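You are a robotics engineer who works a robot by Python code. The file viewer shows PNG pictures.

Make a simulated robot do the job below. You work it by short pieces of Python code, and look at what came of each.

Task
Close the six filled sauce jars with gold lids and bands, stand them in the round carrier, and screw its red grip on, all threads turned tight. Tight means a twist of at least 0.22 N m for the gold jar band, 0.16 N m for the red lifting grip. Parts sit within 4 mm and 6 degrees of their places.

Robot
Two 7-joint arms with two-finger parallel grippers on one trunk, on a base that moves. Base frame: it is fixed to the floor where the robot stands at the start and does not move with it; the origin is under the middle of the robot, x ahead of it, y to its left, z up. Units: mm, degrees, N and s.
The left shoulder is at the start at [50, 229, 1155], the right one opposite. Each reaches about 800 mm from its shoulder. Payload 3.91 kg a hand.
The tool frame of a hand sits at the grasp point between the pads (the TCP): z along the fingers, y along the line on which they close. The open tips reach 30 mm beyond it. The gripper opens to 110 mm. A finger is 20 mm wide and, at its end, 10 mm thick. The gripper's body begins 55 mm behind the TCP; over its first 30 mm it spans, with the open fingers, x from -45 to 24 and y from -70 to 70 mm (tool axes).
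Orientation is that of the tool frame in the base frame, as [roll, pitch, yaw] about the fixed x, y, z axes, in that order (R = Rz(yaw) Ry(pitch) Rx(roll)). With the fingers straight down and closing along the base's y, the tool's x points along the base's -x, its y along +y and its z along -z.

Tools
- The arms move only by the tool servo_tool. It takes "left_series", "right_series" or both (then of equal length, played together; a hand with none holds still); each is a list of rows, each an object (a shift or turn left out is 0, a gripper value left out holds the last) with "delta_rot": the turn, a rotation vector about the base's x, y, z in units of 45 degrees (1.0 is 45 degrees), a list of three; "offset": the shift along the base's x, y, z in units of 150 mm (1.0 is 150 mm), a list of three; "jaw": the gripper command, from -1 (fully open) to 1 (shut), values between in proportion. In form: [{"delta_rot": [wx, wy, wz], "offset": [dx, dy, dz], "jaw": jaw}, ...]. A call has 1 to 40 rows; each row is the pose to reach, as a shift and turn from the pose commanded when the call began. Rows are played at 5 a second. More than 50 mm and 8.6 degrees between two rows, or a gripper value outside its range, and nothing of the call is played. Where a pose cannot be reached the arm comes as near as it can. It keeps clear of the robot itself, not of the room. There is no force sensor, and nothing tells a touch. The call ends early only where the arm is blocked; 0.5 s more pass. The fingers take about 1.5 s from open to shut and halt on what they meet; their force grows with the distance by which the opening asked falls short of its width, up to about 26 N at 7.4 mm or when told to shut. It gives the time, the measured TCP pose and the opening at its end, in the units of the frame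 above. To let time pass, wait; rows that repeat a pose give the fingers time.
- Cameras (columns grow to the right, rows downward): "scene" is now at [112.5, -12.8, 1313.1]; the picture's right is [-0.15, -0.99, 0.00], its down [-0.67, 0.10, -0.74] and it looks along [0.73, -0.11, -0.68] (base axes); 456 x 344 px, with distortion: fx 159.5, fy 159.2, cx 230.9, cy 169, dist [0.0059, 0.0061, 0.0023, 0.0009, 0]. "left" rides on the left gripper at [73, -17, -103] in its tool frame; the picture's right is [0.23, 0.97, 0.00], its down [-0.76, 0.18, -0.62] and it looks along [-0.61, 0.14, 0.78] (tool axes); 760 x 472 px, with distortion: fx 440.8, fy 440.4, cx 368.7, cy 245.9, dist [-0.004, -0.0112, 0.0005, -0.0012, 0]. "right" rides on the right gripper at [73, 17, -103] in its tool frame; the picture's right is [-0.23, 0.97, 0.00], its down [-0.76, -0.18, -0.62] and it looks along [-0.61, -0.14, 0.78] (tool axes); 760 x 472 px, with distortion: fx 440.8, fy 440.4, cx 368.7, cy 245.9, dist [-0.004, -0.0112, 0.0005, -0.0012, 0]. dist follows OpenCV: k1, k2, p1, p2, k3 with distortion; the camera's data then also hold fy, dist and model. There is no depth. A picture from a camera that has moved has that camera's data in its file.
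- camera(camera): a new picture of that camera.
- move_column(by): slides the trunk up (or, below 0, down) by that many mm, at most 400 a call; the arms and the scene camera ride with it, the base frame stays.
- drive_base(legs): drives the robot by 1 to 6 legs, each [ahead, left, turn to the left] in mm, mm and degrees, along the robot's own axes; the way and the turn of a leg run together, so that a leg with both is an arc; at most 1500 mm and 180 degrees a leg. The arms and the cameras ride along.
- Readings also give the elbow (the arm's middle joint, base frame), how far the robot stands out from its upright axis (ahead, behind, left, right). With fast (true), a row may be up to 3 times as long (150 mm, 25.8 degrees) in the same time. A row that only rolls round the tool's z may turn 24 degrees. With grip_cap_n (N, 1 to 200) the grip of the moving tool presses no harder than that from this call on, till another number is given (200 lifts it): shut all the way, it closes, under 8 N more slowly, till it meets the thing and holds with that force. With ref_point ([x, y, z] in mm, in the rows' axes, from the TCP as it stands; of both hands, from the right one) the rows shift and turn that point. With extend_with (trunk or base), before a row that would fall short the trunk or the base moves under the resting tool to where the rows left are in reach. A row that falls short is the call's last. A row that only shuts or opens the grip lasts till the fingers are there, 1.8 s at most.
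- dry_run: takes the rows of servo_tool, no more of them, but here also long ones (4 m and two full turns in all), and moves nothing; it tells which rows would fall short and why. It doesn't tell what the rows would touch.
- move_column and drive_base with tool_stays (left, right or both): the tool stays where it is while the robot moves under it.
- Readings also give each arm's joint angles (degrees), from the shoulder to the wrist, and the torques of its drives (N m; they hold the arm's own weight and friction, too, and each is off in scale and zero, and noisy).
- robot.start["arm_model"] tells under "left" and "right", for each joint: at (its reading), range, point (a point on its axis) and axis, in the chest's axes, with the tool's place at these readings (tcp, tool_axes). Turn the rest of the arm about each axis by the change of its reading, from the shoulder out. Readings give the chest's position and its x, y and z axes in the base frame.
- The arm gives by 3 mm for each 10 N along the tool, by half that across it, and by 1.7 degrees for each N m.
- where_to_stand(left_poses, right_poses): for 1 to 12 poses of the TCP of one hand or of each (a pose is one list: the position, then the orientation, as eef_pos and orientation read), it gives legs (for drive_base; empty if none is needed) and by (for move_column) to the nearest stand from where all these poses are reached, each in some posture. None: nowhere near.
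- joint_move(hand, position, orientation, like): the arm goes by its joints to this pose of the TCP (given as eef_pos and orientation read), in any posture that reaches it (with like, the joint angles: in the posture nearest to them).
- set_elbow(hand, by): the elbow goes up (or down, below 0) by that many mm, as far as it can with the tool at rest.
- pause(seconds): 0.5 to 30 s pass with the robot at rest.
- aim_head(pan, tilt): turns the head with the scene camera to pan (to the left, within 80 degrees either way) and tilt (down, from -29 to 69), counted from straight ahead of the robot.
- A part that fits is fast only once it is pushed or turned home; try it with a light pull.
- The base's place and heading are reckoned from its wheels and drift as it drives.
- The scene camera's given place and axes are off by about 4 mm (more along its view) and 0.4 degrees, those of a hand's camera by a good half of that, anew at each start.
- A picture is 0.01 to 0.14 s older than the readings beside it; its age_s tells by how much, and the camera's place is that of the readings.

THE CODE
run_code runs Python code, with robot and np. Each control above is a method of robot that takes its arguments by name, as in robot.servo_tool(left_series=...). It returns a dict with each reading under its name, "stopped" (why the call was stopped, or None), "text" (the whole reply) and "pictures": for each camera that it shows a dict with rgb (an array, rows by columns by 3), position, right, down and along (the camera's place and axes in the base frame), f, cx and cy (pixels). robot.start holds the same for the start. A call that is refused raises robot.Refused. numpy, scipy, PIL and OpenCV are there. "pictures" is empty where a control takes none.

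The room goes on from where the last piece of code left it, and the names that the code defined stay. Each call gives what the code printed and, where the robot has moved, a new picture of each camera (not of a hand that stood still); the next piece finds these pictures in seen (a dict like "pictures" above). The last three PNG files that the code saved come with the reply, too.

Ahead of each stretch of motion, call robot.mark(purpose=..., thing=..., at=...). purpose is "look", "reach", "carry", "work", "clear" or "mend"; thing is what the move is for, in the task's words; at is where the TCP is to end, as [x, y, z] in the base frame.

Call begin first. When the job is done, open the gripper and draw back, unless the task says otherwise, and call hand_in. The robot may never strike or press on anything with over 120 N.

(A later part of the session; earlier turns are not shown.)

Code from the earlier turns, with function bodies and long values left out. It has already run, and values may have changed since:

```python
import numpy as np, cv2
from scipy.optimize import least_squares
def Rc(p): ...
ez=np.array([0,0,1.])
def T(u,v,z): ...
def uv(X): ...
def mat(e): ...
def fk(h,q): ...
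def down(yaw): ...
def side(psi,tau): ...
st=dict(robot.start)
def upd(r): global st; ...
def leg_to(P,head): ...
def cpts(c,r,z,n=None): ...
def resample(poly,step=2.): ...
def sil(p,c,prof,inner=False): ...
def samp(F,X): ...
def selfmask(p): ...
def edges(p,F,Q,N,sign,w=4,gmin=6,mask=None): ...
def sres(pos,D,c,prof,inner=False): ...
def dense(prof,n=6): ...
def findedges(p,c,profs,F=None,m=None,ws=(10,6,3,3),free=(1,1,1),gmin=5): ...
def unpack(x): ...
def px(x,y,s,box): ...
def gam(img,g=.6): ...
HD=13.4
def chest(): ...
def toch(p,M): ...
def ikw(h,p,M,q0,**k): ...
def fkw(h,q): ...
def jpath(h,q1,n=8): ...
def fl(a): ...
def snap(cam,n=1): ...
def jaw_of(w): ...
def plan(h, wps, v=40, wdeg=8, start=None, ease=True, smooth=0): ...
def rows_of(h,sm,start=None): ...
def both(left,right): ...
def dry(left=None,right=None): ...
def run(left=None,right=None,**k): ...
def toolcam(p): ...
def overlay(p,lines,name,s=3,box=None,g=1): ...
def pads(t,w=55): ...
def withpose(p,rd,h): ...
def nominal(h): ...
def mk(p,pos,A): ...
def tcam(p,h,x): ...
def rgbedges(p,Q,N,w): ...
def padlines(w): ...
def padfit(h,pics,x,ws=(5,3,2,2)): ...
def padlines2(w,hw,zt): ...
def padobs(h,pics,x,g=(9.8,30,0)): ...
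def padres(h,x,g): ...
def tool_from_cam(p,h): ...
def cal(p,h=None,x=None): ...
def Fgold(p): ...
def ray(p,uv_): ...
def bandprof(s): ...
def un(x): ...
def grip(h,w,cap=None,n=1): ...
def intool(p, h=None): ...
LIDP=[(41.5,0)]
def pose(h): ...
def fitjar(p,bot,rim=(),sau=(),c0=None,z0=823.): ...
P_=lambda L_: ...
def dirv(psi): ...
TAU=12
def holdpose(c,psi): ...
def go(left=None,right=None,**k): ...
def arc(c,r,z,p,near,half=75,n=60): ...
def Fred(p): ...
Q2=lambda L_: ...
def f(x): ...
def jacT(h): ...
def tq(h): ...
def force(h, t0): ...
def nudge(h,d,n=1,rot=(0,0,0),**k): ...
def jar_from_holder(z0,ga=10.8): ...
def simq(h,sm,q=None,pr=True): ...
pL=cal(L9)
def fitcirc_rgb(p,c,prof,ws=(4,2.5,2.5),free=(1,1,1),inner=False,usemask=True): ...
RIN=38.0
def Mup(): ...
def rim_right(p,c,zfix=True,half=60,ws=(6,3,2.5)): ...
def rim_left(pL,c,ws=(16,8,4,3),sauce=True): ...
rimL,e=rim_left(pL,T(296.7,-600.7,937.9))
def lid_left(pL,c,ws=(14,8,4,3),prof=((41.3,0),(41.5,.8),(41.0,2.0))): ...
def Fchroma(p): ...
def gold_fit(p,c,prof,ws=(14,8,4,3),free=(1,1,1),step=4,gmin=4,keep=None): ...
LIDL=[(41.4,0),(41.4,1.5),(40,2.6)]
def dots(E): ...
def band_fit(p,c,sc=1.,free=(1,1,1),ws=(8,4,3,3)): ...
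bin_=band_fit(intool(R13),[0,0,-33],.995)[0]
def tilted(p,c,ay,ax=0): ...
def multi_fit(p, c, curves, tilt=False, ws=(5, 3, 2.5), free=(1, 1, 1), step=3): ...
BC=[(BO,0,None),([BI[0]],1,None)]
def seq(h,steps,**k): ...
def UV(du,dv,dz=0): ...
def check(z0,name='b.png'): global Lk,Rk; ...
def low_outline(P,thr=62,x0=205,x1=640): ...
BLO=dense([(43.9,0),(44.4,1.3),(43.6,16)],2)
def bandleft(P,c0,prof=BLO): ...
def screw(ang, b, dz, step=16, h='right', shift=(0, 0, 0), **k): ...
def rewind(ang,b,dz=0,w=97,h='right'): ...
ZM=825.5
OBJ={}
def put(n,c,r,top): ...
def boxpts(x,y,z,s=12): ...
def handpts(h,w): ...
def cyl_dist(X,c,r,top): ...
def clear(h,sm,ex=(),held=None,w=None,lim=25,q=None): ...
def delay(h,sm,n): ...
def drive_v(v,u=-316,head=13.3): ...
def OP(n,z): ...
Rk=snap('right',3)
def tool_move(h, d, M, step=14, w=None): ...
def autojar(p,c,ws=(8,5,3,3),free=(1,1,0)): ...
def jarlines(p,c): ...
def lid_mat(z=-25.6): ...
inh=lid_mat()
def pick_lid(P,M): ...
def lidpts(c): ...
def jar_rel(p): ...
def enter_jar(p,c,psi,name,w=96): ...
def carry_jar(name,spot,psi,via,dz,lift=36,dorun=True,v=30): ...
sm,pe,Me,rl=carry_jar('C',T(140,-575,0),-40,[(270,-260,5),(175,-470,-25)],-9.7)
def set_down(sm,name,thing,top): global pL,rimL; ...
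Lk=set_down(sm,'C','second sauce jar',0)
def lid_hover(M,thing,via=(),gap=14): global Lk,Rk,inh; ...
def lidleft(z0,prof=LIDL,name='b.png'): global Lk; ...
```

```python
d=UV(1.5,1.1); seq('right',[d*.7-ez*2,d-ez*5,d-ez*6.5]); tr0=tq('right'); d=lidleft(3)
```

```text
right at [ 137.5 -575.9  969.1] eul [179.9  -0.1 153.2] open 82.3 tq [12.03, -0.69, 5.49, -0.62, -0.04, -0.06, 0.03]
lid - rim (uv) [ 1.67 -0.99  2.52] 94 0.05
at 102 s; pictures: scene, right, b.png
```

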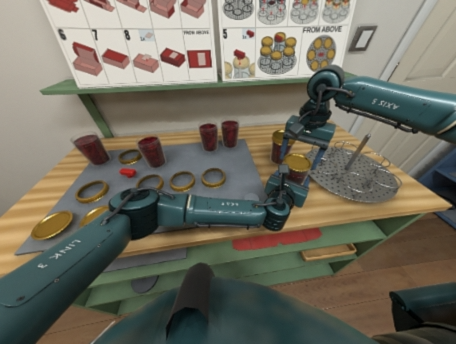

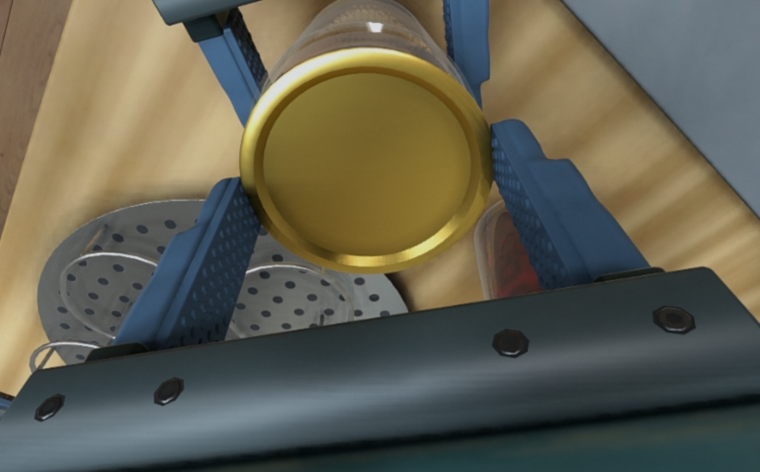

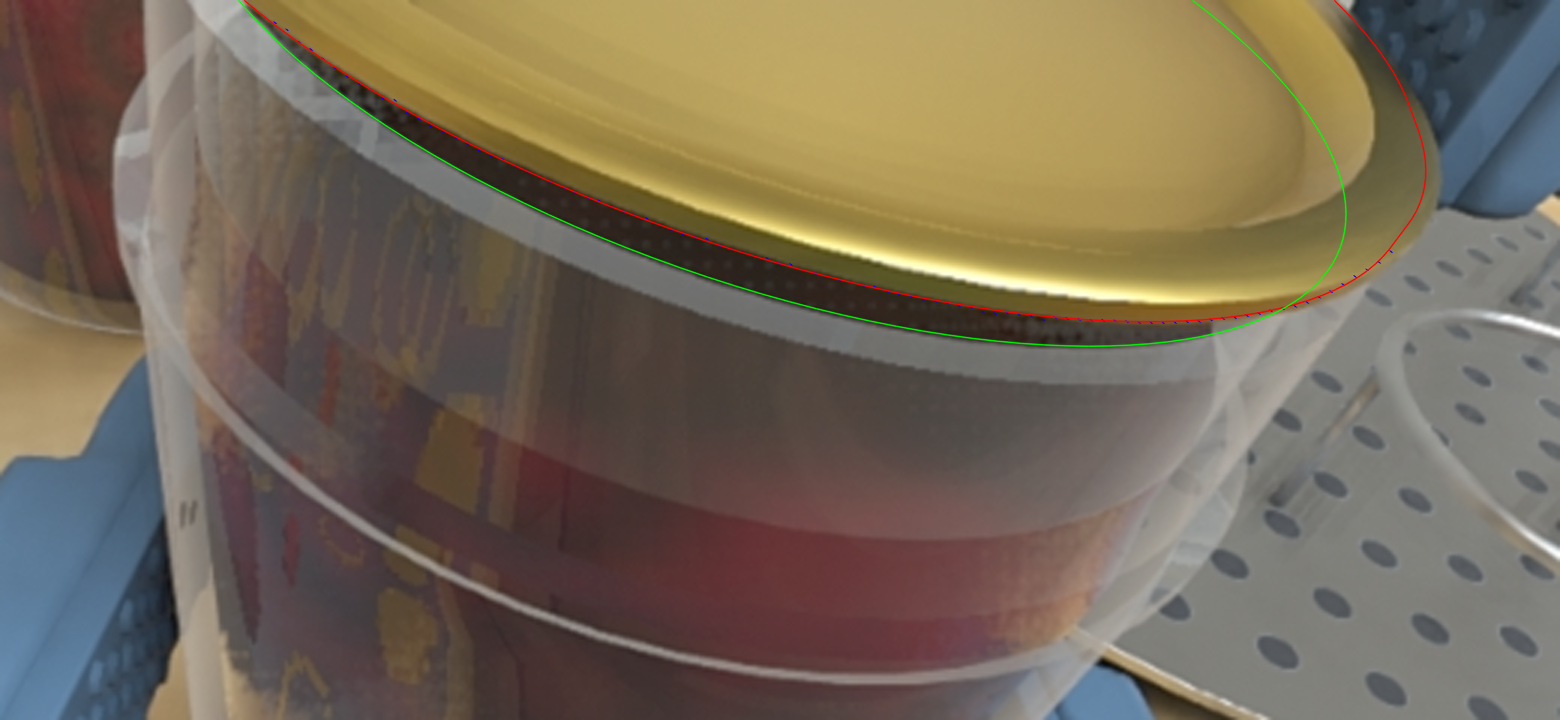

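```python
def refine_left(q,c,pf,E0):
    m=selfmask(q).astype(float)
    for w in (7,4,2.5):
        Q,N=resample(sil(q,c,pf),2); k=(Q[:,1]>8)&(Q[:,0]<750)&(N[:,0]>.55)&(samp(m,Q)<.2); E=rgbedges(q,Q[k],N[k],w) if k.any() else np.zeros((0,2))
        Ea=np.vstack([E0[E0[:,0]<E0[E0[:,1].argmax(),0]+15],E,E]); D=ray(q,Ea)
        r=least_squares(lambda x:sres(q['position'],D,x,pf),c,loss='cauchy',f_scale=.08*w); c=r.x
    return c,Ea,float(np.median(np.abs(r.fun)))
def lidleft(z0,prof=LIDL,name='b.png',P=None):
    global Lk
    Lk=P or snap('left',3); q=mk(Lk,pL['position'],Rc(pL)); E=low_outline(Lk,x1=680); D=ray(q,E); pf=dense(prof,2)
    r=least_squares(lambda x:sres(q['position'],D,x,pf),rimL+ez*z0,loss='cauchy',f_scale=.5); r=least_squares(lambda x:sres(q['position'],D,x,pf),r.x,loss='cauchy',f_scale=.15)
    c,E,e=refine_left(q,r.x,pf,E)
    overlay(q,dots(E)+[(sil(q,c,pf),(255,0,0)),(sil(q,rimL,[(RIN,0)]),(0,255,0))],name,2.5,(170,0,690,240),.8)
    print('part - rim (uv)',uv(c)-uv(rimL),'first',uv(r.x)-uv(rimL),len(E),round(e,2)); return c-rimL
d=lidleft(3)
dd=-d*[1,1,0]*.8; seq('right',[dd-ez*(d[2]*.5),dd-ez*(d[2]+1.2)]); print(force('right',tr0)); d=lidleft(0)
```

```text
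part - rim (uv) [0.57 0.36 3.5 ] first [ 1.7  -1.07  2.48] 112 0.08
right at [ 137.4 -576.8  965.3] eul [179.9  -0.  153.2] open 82.3 tq [11.29, -0.31, 5.19, -0.69, -0.1, -0.01, -0.02]
[-0.05  0.46  1.24]
part - rim (uv) [ 0.16 -1.02 -0.55] first [ 0.57 -1.19 -0.79] 134 0.08
at 102 s; pictures: scene, right, b.png
```

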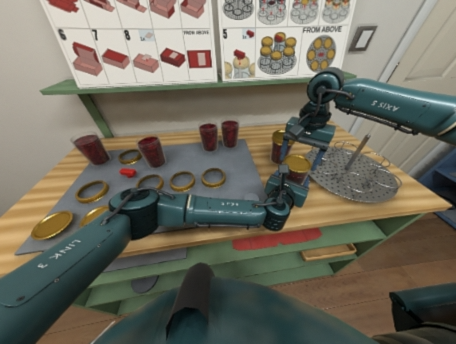

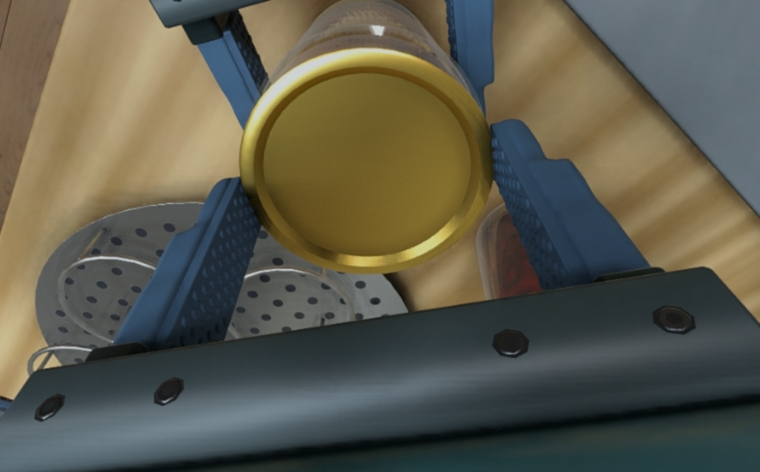

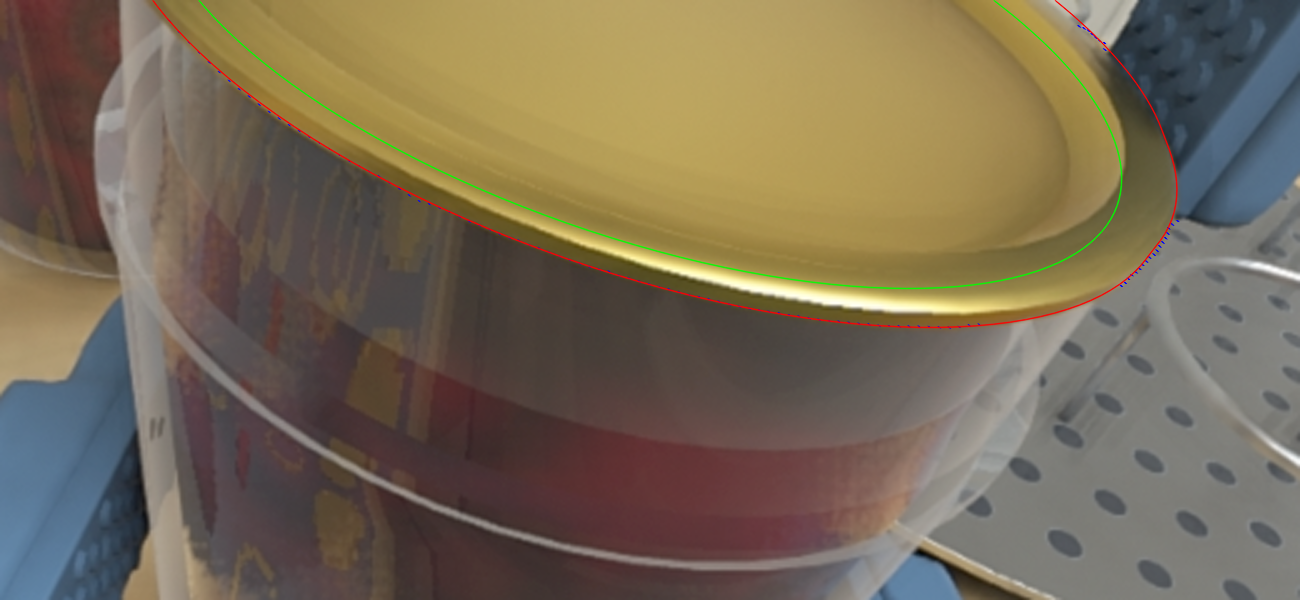

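```python
def to_band(name,M,thing,via,w=104,M_via=None):
    global Rk
    robot.mark(purpose='clear',thing='gold lid',at=fl(pose('right')[0]+ez*35)); grip('right',96)
    d=lidleft(0); bd=OP(name,ZM)
    robot.mark(purpose='reach',thing=thing,at=fl(bd+ez*32)); p0,M0=pose('right')
    sm=plan('right',[(p0+ez*38,None,96,18)]+via+[(bd+ez*92,M,w,30)],smooth=1); clear('right',sm); go(right=sm)
    Rk=snap('right',3); p=cal(Rk); c,e,_=band_fit(p,bd,.995,ws=(14,8,4,3)); print('band',uv(c),e)
    ct,e,_=band_fit(intool(Rk),(p['M_c'].T@(c-p['tcp_c']))*[1,-1,-1],.995); print('in tool',ct,e); return d,ct
Mb=down(HD+215)
dlid,ct=to_band('band3',Mb,'second gold band',[(T(200,-500,1025),down(HD+170),104),(T(218,-350,990),down(HD+205),104)])
```

```text
right opening 96.0 tq [12.09, 0.07, 5.86, -0.32, 0.03, -0.02, 0.0]
part - rim (uv) [-0.07 -0.51 -0.42] first [ 0.39 -0.78 -0.73] 171 0.09
sim end [  91.    9.  -89.   68.  -90.   92. -157.] max err 0.0 elb [  44. -564. 1099.]
right clearance {'C': (2.1, 'hand', 0)}
right at [ 219.3 -319.   918.1] err [1.3 0.3 0.6] [ 0. -0.  0.] open 104.2 q [90.8, 8.6, -88.6, 66.2, -89.9, 91.8, -157.3] tq [16.76, 0.0, 5.09, -0.2, 0.01, -0.04, -0.05] elb [  37. -558. 1096.]
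band [ 216.98 -318.97  826.96] (555, 0.22)
in tool [  1.81  -1.81 -91.42] (555, 0.22)
at 106 s; pictures: scene, right, b.png
```

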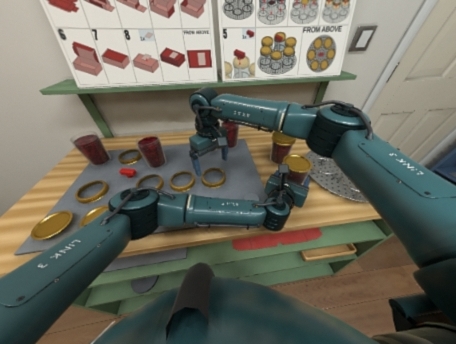

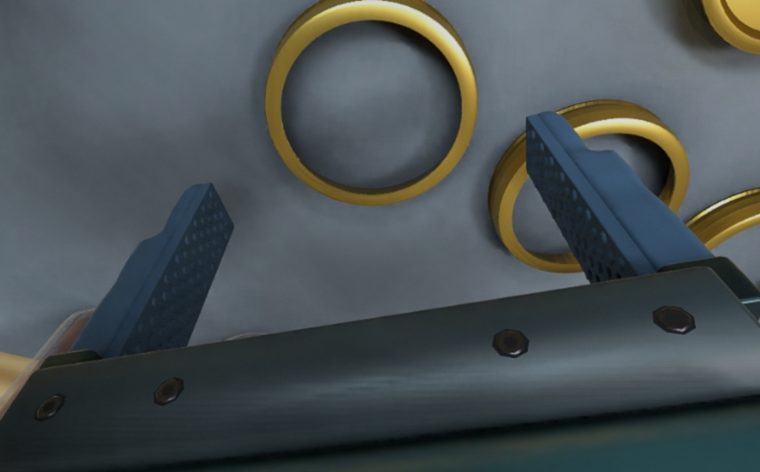

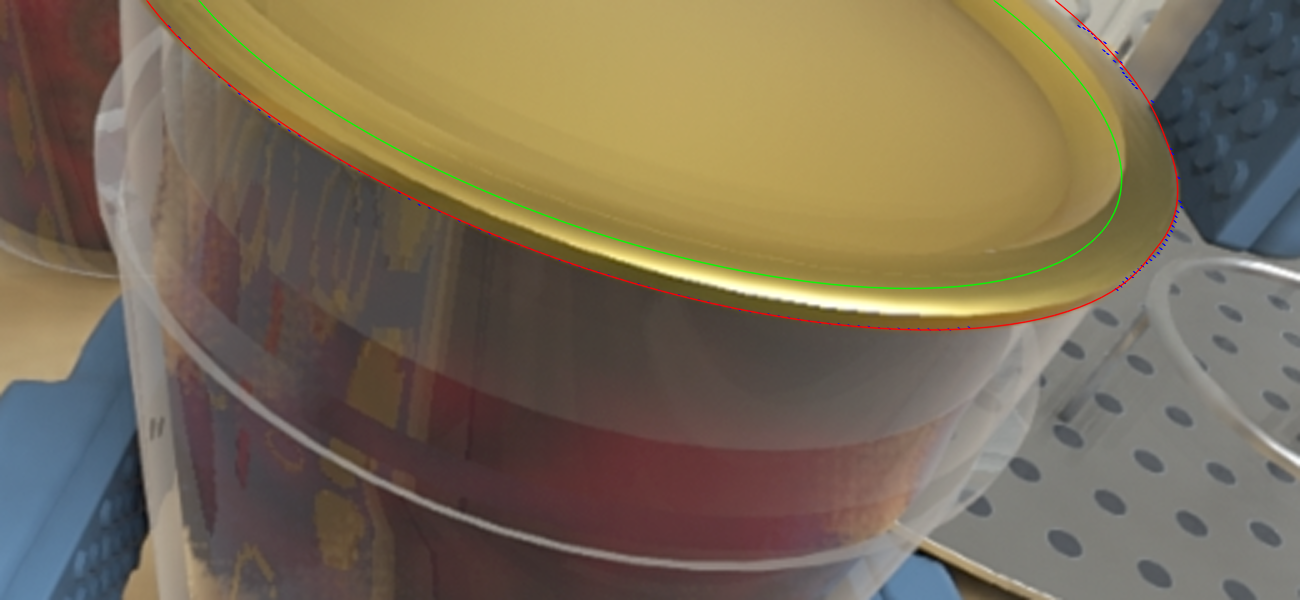

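```python
def pick_band(ct,M,name):
    go(right=tool_move('right',ct-[0,0,-32.3],M))
    c,e,_=band_fit(intool(snap('right',2)),[0,0,-32.3],.995); print('at grip height',c,e)
    if abs(c[0])>3 or c[2]<-36: raise RuntimeError('check band grip')
    grip('right',0,200); OBJ.pop(name,None)
    c,e,_=band_fit(intool(snap('right',2)),[c[0],0,c[2]],.995); print('held',c,e); return c
def bandpts(c): return np.vstack([cpts([c[0],-c[1]],r_,-c[2],24) for r_ in (45,40)])
def band_hover(M,thing,via,gap=9):
    global Rk,bin_
    tg=rimL+UV(-.3,.8,-.8)+ez*(2.6+gap)-M@(bin_*[1,-1,-1]); p0,M0=pose('right')
    robot.mark(purpose='carry',thing=thing,at=fl(tg-ez*(gap+12)))
    sm=plan('right',[(p0+ez*8,None,None,5),(p0+ez*45,None,None,22)]+via+[(tg+ez*28,M,None,32),(tg,M,None,11)],smooth=1); clear('right',sm,held=bandpts(bin_)); go(right=sm)
    return band_measure()
def band_measure():
    global Rk,bin_
    Rk=snap('right',3); pR=intool(Rk)
    fits=[multi_fit(pR,[bin_[0],.2,bin_[2]-dz],BC,True,ws=(5,3,2.5)) for dz in (0,3,6,9)]; x,e,_=min(fits,key=lambda f:f[1][1]-.0003*f[1][0]); bin_=x[:3]; print('band in hand',x,e)
    p0,M0=pose('right'); kin=(M0.T@(rimL+UV(-.3,.8,-.8)+ez*1.5-p0))*[1,-1,-1]; best=None
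    for dx in (-2,0,2):
        for dy in (-2,0,2):
            c=kin+[dx,dy,0]; G=Fchroma(pR)
            for w in (4,2.5,2):
                Q,N=arc(c,41.5,0,pR,False,60); E=edges(pR,G,Q,N,-1,w,5); D=ray(pR,E)
                if len(E)<10: break
                r=least_squares(lambda y:sres(pR['position'],D,[y[0],y[1],c[2]],LIDP),c[:2],loss='cauchy',f_scale=.2); c[:2]=r.x
            else:
                sc=(np.abs(r.fun)<.25).sum()
                if best is None or sc>best[0]: best=(sc,c.copy())
    print('lid through band',best,'kin',kin); c=best[1]
    q=tilted(pR,x[:3],x[3]); overlay(pR,[(sil(q,x[:3],pr_,i),(255,0,0)) for pr_,i,_ in BC]+[(sil(pR,c,LIDP),(0,255,0))],'a.png',3,(190,0,560,310),.8)
    dR=Mup()@(bin_-c); print('band - lid by right cam (uv)',uv(dR)-uv(np.zeros(3)))
    dL=lidleft(dR[2]+1.5,BLO); return dR,dL
bin_=pick_band(ct,Mb,'band3')
dR,dL=band_hover(down(HD+213),'second gold band',[(T(220,-380,985),None,None),(T(205,-540,1015),None,None)])
```

```text
right at [ 218.  -318.6  860.8] err [1.2 0.2 1.8] [-0.  -0.1 -0. ] open 104.2 q [85.7, 8.8, -91.3, 66.5, -93.1, 86.5, -157.0] tq [15.3, 0.57, 4.41, 0.28, -0.08, -0.1, 0.06] elb [  42. -562. 1068.]
at grip height [ -0.22  -1.02 -32.9 ] (769, 0.2)
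right opening 86.9 tq [15.4, 0.22, 4.29, 0.16, -0.08, -0.06, -0.03]
held [ -0.1    0.32 -32.8 ] (701, 0.2)
sim end [  86.   54.  -70.  102.  -89.  107. -165.] max err 3.0 elb [ -70. -776. 1085.]
right clearance {'band2': (21.9, 'hand', 1), 'bench': (7.4, 'hand', 0), 'C': (6.8, 'held', 16)}
right at [ 135.3 -575.8  980.5] err [-2.6  0.6 -1.4] [ 0.3  0.1 -0.1] open 86.9 q [95.4, 56.1, -83.2, 102.9, -84.2, 100.1, -165.2] tq [13.14, 0.01, 5.79, -0.42, 0.09, 0.08, -0.03] elb [ -78. -780. 1116.]
band in hand [ -0.02   0.26 -33.04   0.04] (469, 0.11)
lid through band (np.int64(56), array([ -1.12,   1.76, -41.47])) kin [ -1.43   2.8  -41.47]
band - lid by right cam (uv) [-1.73  0.62  8.43]
part - rim (uv) [ 3.85 -4.9  -2.52] first [ 4.22 -5.34 -2.89] 138 0.04
at 113 s; pictures: scene, right, a.png, b.png
```

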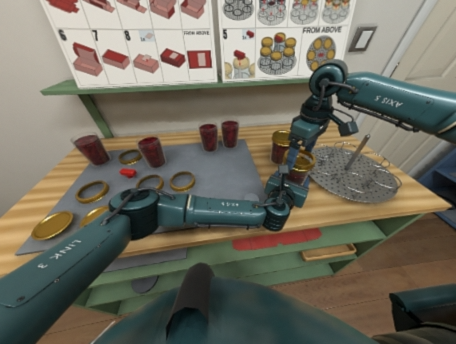

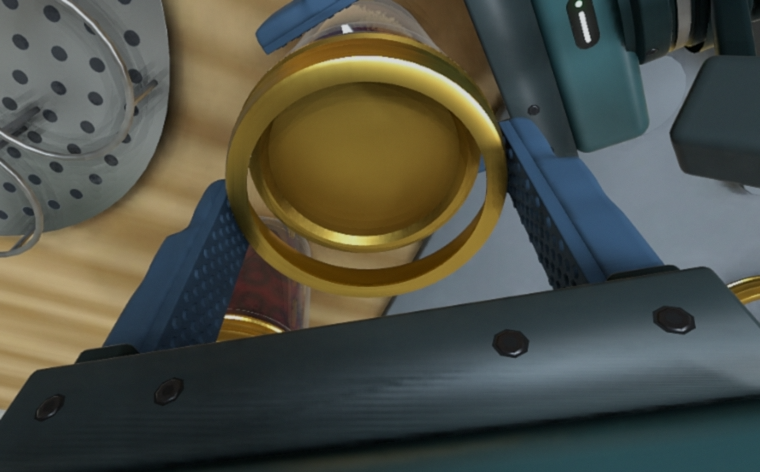

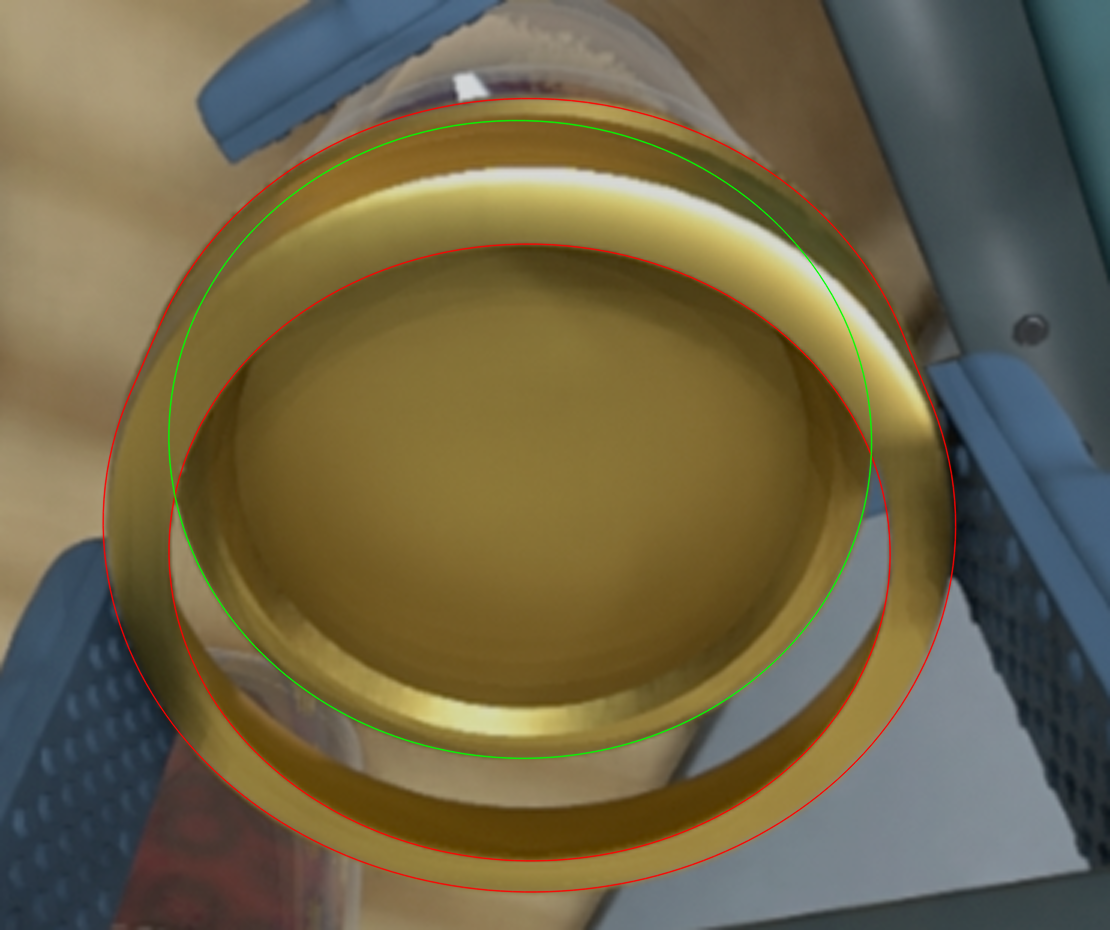

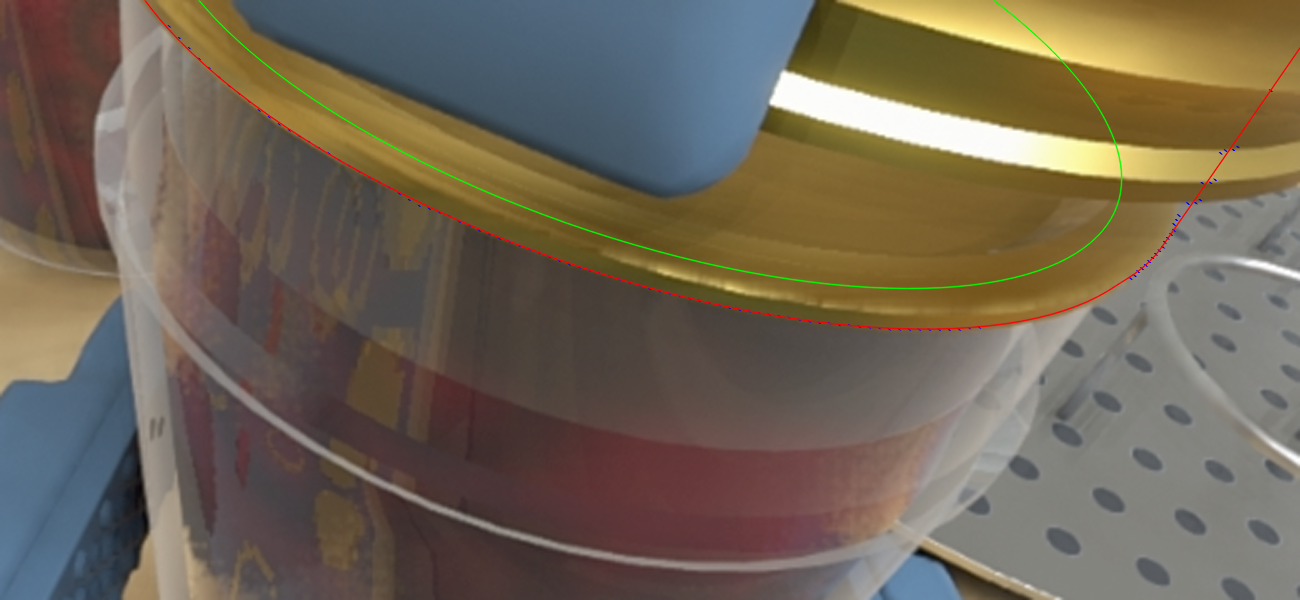

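```python
def lid_through(pR,c,zfree=False,half=80):
    G=Fchroma(pR); c=np.array(c,float)
    for w in (3,2.5,2):
        Q,N=arc(c,41.5,0,pR,False,half,90); E=edges(pR,G,Q,N,-1,w,5); D=ray(pR,E)
        r=least_squares(lambda y:np.r_[sres(pR['position'],D,y,LIDP),(y[2]-c[2])*(.03 if zfree else 10)],c,loss='cauchy',f_scale=.2); cc=r.x
        c=cc if not zfree else np.r_[cc[:2],cc[2]]
    return c,(len(E),round(float(np.median(np.abs(r.fun))),2))
print(lid_through(intool(Rk),[-1.12,1.76,-41.47],True))
d=-dR*[1,1,0]; seq('right',[d*.7-ez*2,d-ez*4.5,d-ez*6]); tr0=tq('right')
dR,_=band_measure(); print(lid_through(intool(Rk),bin_-Mup().T@dR,True))
```

```text
(array([ -1.37,   1.8 , -41.76]), (90, 0.05))
right at [ 137.2 -577.4  973.4] eul [ 179.7    0.1 -133.7] open 86.9 tq [13.07, 0.42, 5.85, -0.16, 0.01, 0.08, 0.02]
band in hand [ -0.01   0.28 -33.     0.04] (485, 0.11)
lid through band (np.int64(60), array([  0.65,  -0.59, -34.37])) kin [ -0.71   0.37 -34.37]
band - lid by right cam (uv) [ 1.03 -0.38  1.36]
part - rim (uv) [0.71 1.29 1.52] first [1.59 0.56 0.74] 83 0.07
(array([ -0.47,  -0.53, -35.65]), (90, 0.04))
at 114 s; pictures: scene, right, a.png, b.png
```

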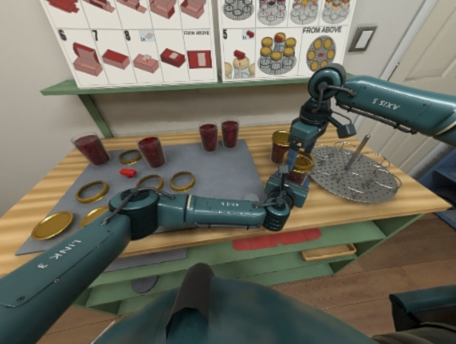

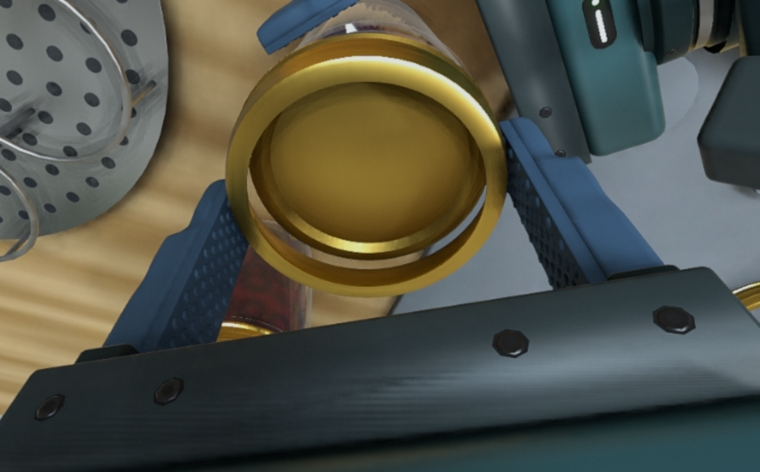

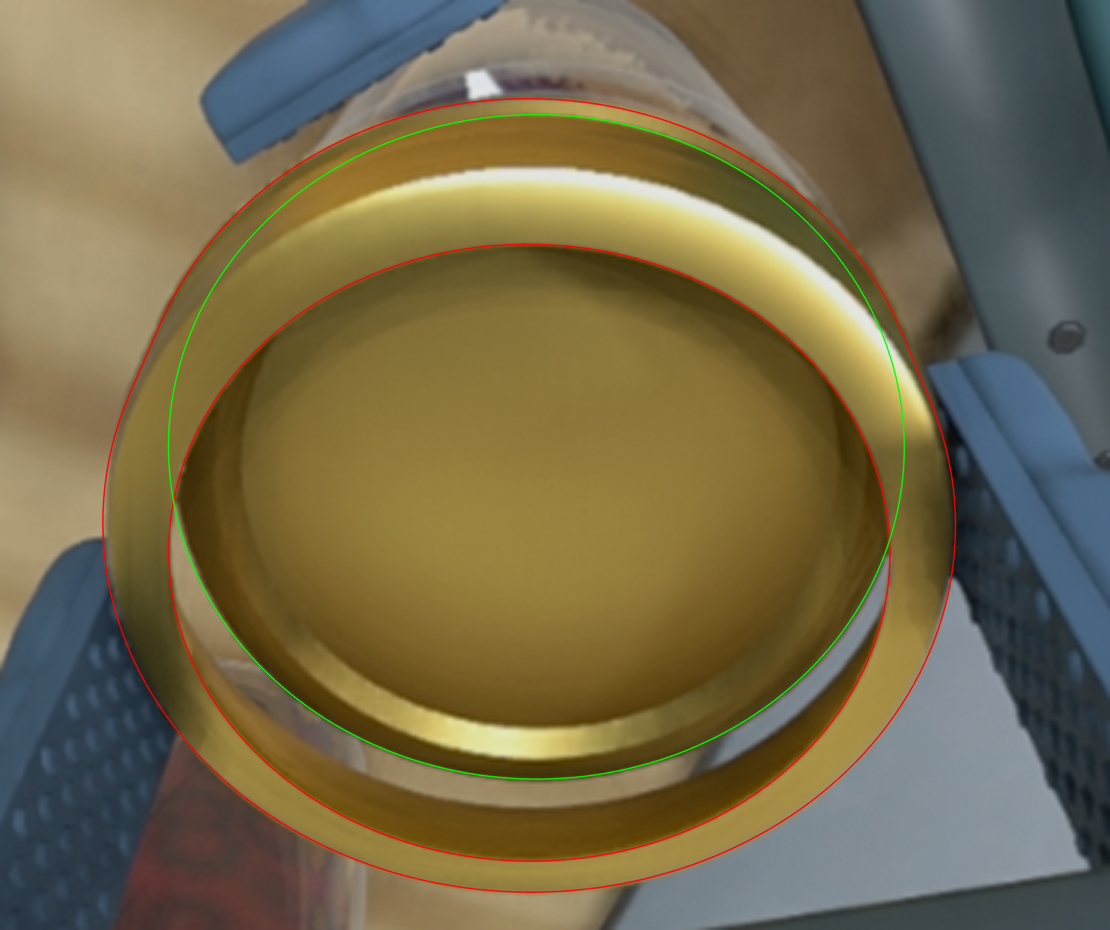

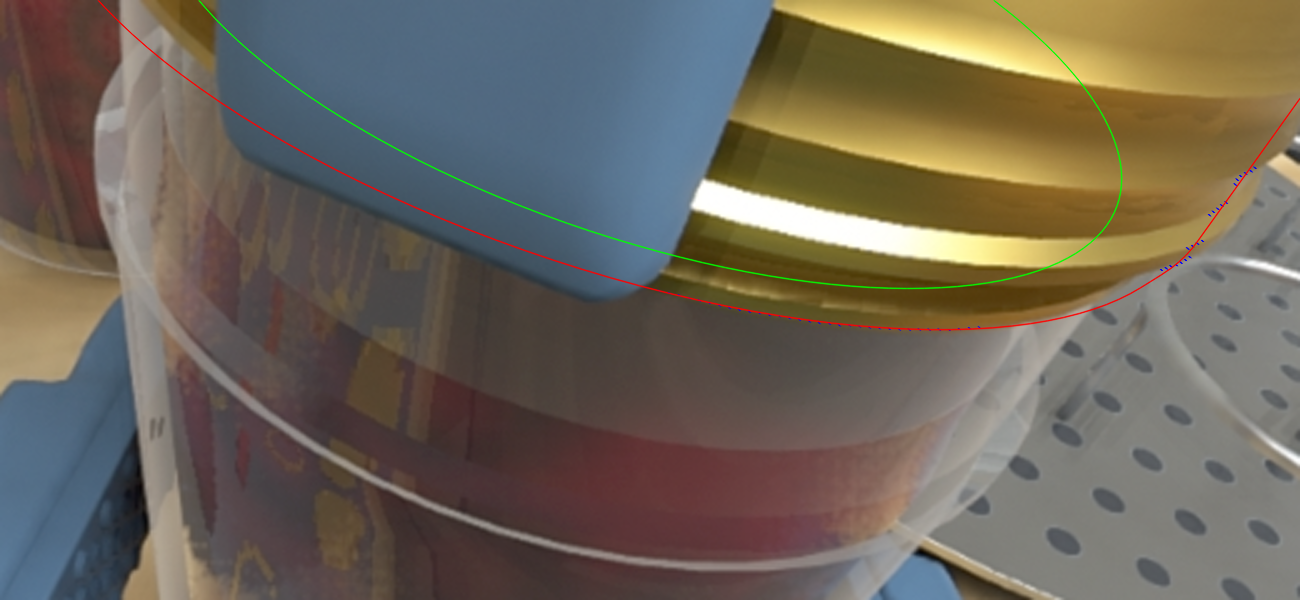

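```python
d=Mup()@np.array([-.4,-.7,0]); d[2]=0
seq('right',[d-ez*2.5,d-ez*7,d-ez*11.5,d-ez*14.3],grip_cap_n=14); print(force('right',tr0))
def state():
    global Rk,bin_
    Rk=snap('right',2); pR=intool(Rk)
    fits=[multi_fit(pR,[bin_[0]+dx,.2,bin_[2]-dz],BC,True,ws=(5,3,2.5)) for dx,dz in ((0,0),(0,3),(0,-3),(2.5,0),(-2.5,0))]; x,e,_=min(fits,key=lambda f:f[1][1]-.0003*f[1][0]); bin_=x[:3]
    Lk=snap('left',2); q=mk(Lk,pL['position'],Rc(pL)); E=low_outline(Lk); E=E[samp(selfmask(Lk).astype(float),E)<.1]; D=ray(q,E)
    r=least_squares(lambda z:sres(q['position'],D,rimL+ez*z[0],BLO),[-10],loss='cauchy',f_scale=.3)
    print('band in hand',x,e,'| bottom - rim: left cam',r.x.round(1),round(float(np.median(np.abs(r.fun))),2),'kin',round(pose('right')[0][2]+x[2]-rimL[2]+.8,1))
    overlay(q,[(sil(q,rimL+ez*r.x[0],BLO),(255,0,0))],'b.png',1.5,None,.8); return r.x[0]
zb=state()
```

```text
right at [ 135.8 -575.5  961.5] eul [ 179.8    0.3 -133.6] open 86.9 tq [11.47, 0.62, 4.9, -1.44, -0.66, 0.27, -0.04]
[-2.18  2.9   3.64]
band in hand [ -0.41   0.21 -33.27  -0.1 ] (485, 0.11) | bottom - rim: left cam [-9.1] 0.1 kin -9.3
at 115 s; pictures: scene, right, b.png
```

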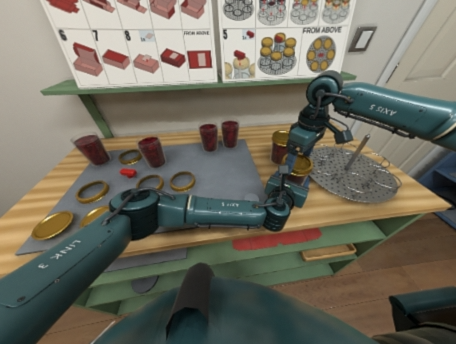

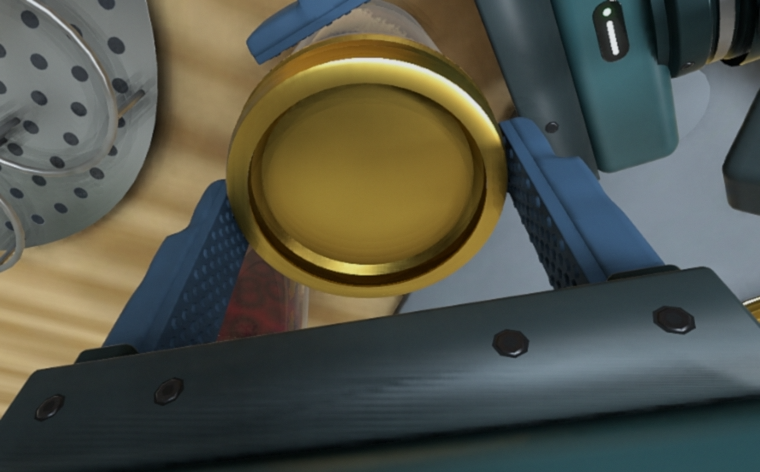

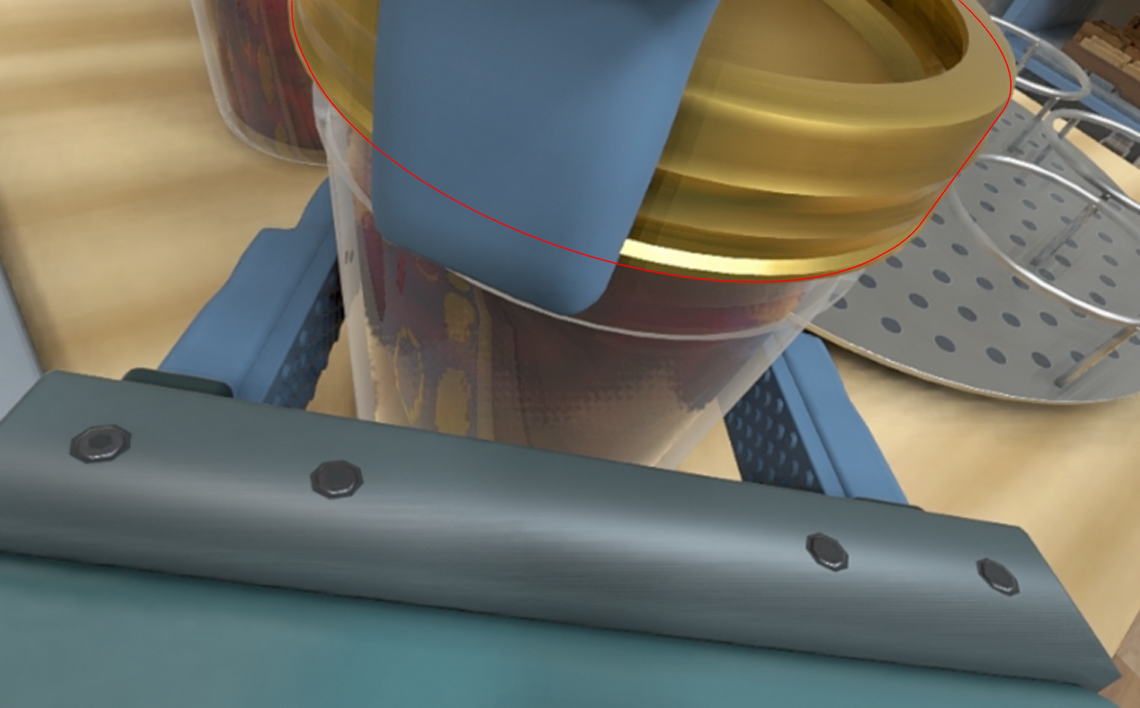

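```python
def screw_dry(ang,b,dz,step=17,h='right'):
    n=int(np.ceil(abs(ang)/step)); r=robot.dry_run(**{h+'_series':[{'offset':[0,0,-dz*i/n/150],'delta_rot':[0,0,-ang*i/n/45]} for i in range(1,n+1)]})
    if 'every row is in reach' not in r['text']: raise RuntimeError(r['text'])
robot.mark(purpose='work',thing='second gold band',at=fl(pose('right')[0]-ez*6))
screw_dry(320,bin_,5.2)
screw(320,(bin_[0]-.3,0),5.2,step=18,shift=(-.35,.45,0)); print(force('right',tr0)); zb=state()
```

```text
right at [ 136.1 -575.7  955.8] eul [179.6   0.3 -93.6] open 86.9 q7 154.1 tq [11.56, 0.85, 5.17, -1.4, -0.78, 0.0, 0.08] | other tq [10.69, -2.82, 7.09, 4.11, -0.73, -0.16, 0.05]
[-3.43  2.39  3.47]
band in hand [ -0.6    0.21 -33.12   0.27] (478, 0.1) | bottom - rim: left cam [-14.] 0.08 kin -14.9
at 119 s; pictures: scene, right, b.png
```

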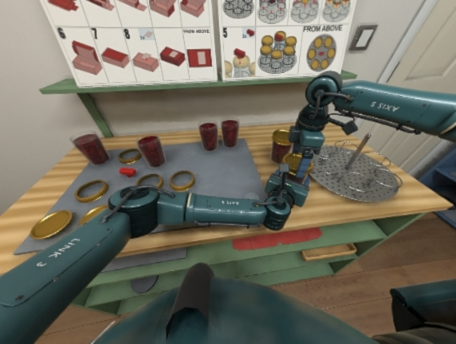

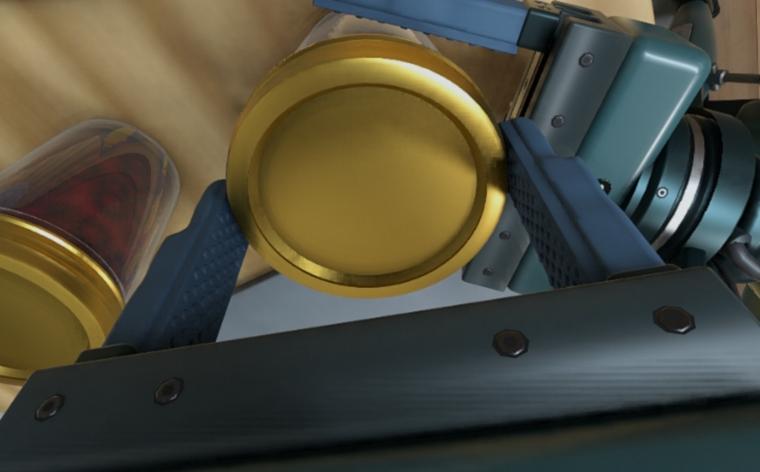

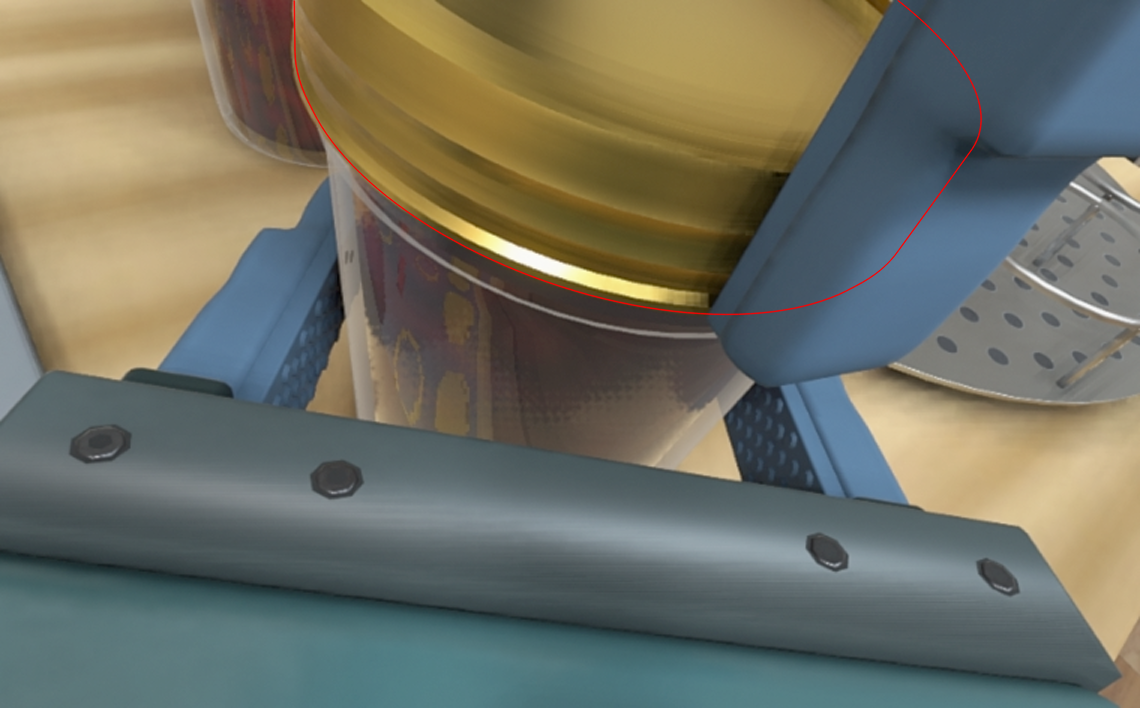

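```python
def tighten(first=30,lim=.40,b=None,h='right',step=9):
    tot=0; b=b if b is not None else (bin_[0]-.3,0)
    for i in range(12):
        a=min(first if i==0 else step,169-st[h+'_joint angles'][6])
        if a<2: print('roll used up'); return False
        screw(a,b,a*5.5/360,step=10,h=h); tot+=a
        if tq(h)[6]>lim: print('tight after',tot,'more:',tq(h)[6]); return True
    return False
grip('right',97); screw(-90,(0,0),-.8,step=23,shift=(-.3,.3,0)); grip('right',0,12); zb=state()
tighten(); zb=state()
```

```text
right opening 97.1 tq [12.11, -1.05, 5.54, -0.82, 0.03, 0.09, 0.0]
right at [ 137.7 -576.5  954.9] eul [179.8   0.2  -3.6] open 97.1 q7 64.2 tq [12.05, -0.03, 5.89, -0.25, -0.09, 0.06, 0.03] | other tq [10.97, -2.71, 7.16, 4.52, -0.68, -0.09, -0.04]
right opening 87.0 tq [12.38, -0.86, 5.67, -0.6, -0.1, 0.02, 0.0]
band in hand [ -2.78   0.26 -32.66  -0.11] (477, 0.09) | bottom - rim: left cam [-14.5] 0.1 kin -15.4
right at [ 136.6 -577.2  954.2] eul [179.9   0.2 -33. ] open 87.0 q7 93.7 tq [11.8, -0.57, 5.45, -0.87, 0.21, 0.3, 0.18] | other tq [10.82, -2.37, 7.08, 3.37, -0.41, -0.59, 0.05]
right at [ 136.3 -577.4  953.9] eul [179.8   0.1 -42.2] open 86.9 q7 102.9 tq [11.94, -0.29, 5.45, -0.81, 0.2, 0.27, 0.38] | other tq [10.7, -1.19, 7.73, 3.35, -0.54, -0.6, 0.05]
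right at [ 135.3 -578.   954.4] eul [-180.     0.2  -50.5] open 88.1 q7 111.2 tq [11.53, -0.09, 5.38, -1.38, 0.14, 0.43, 0.65] | other tq [11.16, -0.84, 7.55, 2.7, -0.48, -1.21, 0.13]
tight after 48 more: 0.65
band in hand [ -2.68   0.41 -32.5   -0.19] (502, 0.11) | bottom - rim: left cam [-15.7] 0.15 kin -15.6
at 125 s; pictures: scene, right, b.png
```

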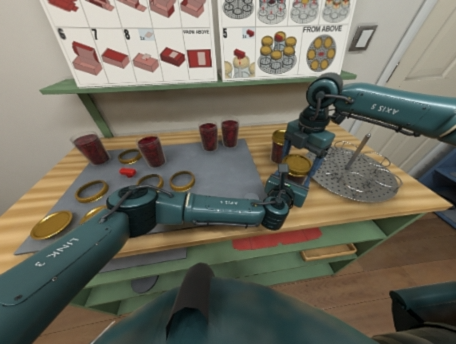

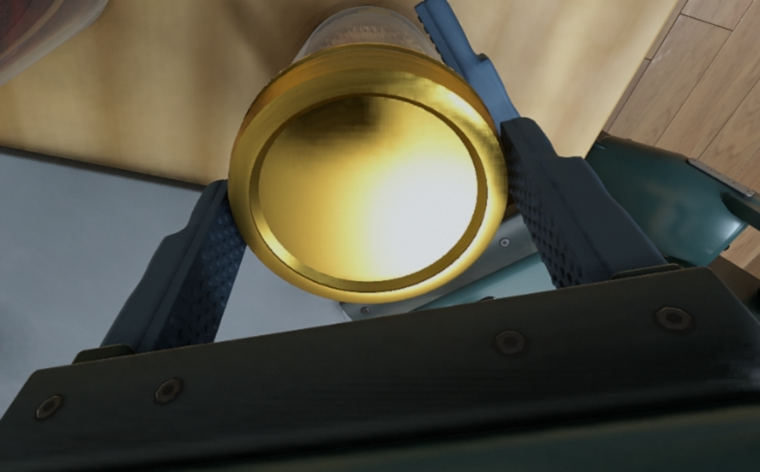

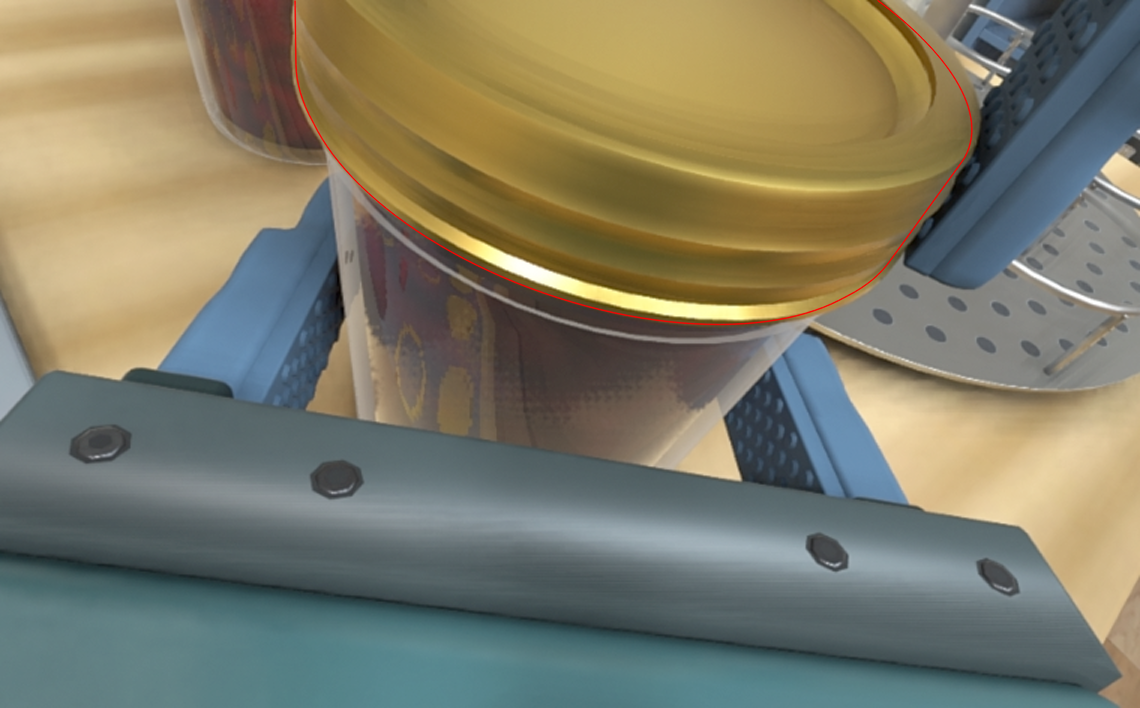

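```python
def release_both():
    upd(robot.servo_tool(right_series=[{'jaw':jaw_of(100)}],left_series=[{'jaw':jaw_of(102)}])); print(st['left_opening'],st['right_opening'])
    c,e,_=band_fit(cal(snap('right',2)),pose('right')[0]-ez*33,.995); print('closed jar at',uv(c),e); return c
robot.mark(purpose='clear',thing='second sauce jar',at=fl(T(180,10,985)))
c=release_both()
pr0,_=pose('right'); pl0,_=pose('left'); ld=OP('lid3',848.4); Mk=down(HD+55)
sl=plan('left',[(pl0-dirv(-40)*70+ez*28,None,None,22),(T(110,-420,965),side(HD-32,TAU),None),(T(170,-20,990),side(HD-20,TAU),None,45)],smooth=1)
sr=plan('right',[(pr0+ez*45,None,None,15),(T(150,-570,1040),down(HD-35),None,15),(T(130,-380,1040),down(HD+20),None),(ld+UV(5,-20,125),Mk,102),(ld+ez*70,Mk,102,25)],smooth=1)
clear('left',sl); clear('right',sr); print(len(sl),len(sr))
print([round(np.linalg.norm(a[0]-b_[0])) for a,b_ in zip(sl+[sl[-1]]*20,sr)]); dry(sl,sr)
```

```text
101.9 99.8
closed jar at [ 133.73 -576.06  922.86] (488, 0.24)
sim end [ 83.  87. -96. 130.  -2. -23. -92.] max err 0.0 elb [-233.  231. 1086.]
left clearance {'C': (5.6, 'hand', 0), 'bench': (21.8, 'hand', 0)}
sim end [ 92.  -2. -89.  81. -88.  91.  28.] max err 0.0 elb [  42. -502. 1103.]
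right clearance {'C': (1.7, 'hand', 0)}
18 22
[83, 92, 106, 119, 130, 142, 157, 170, 180, 191, 204, 217, 230, 243, 252, 259, 259, 245, 223, 213, 212, 212]
every row is in reach
at 125 s; pictures: scene, right, left
```

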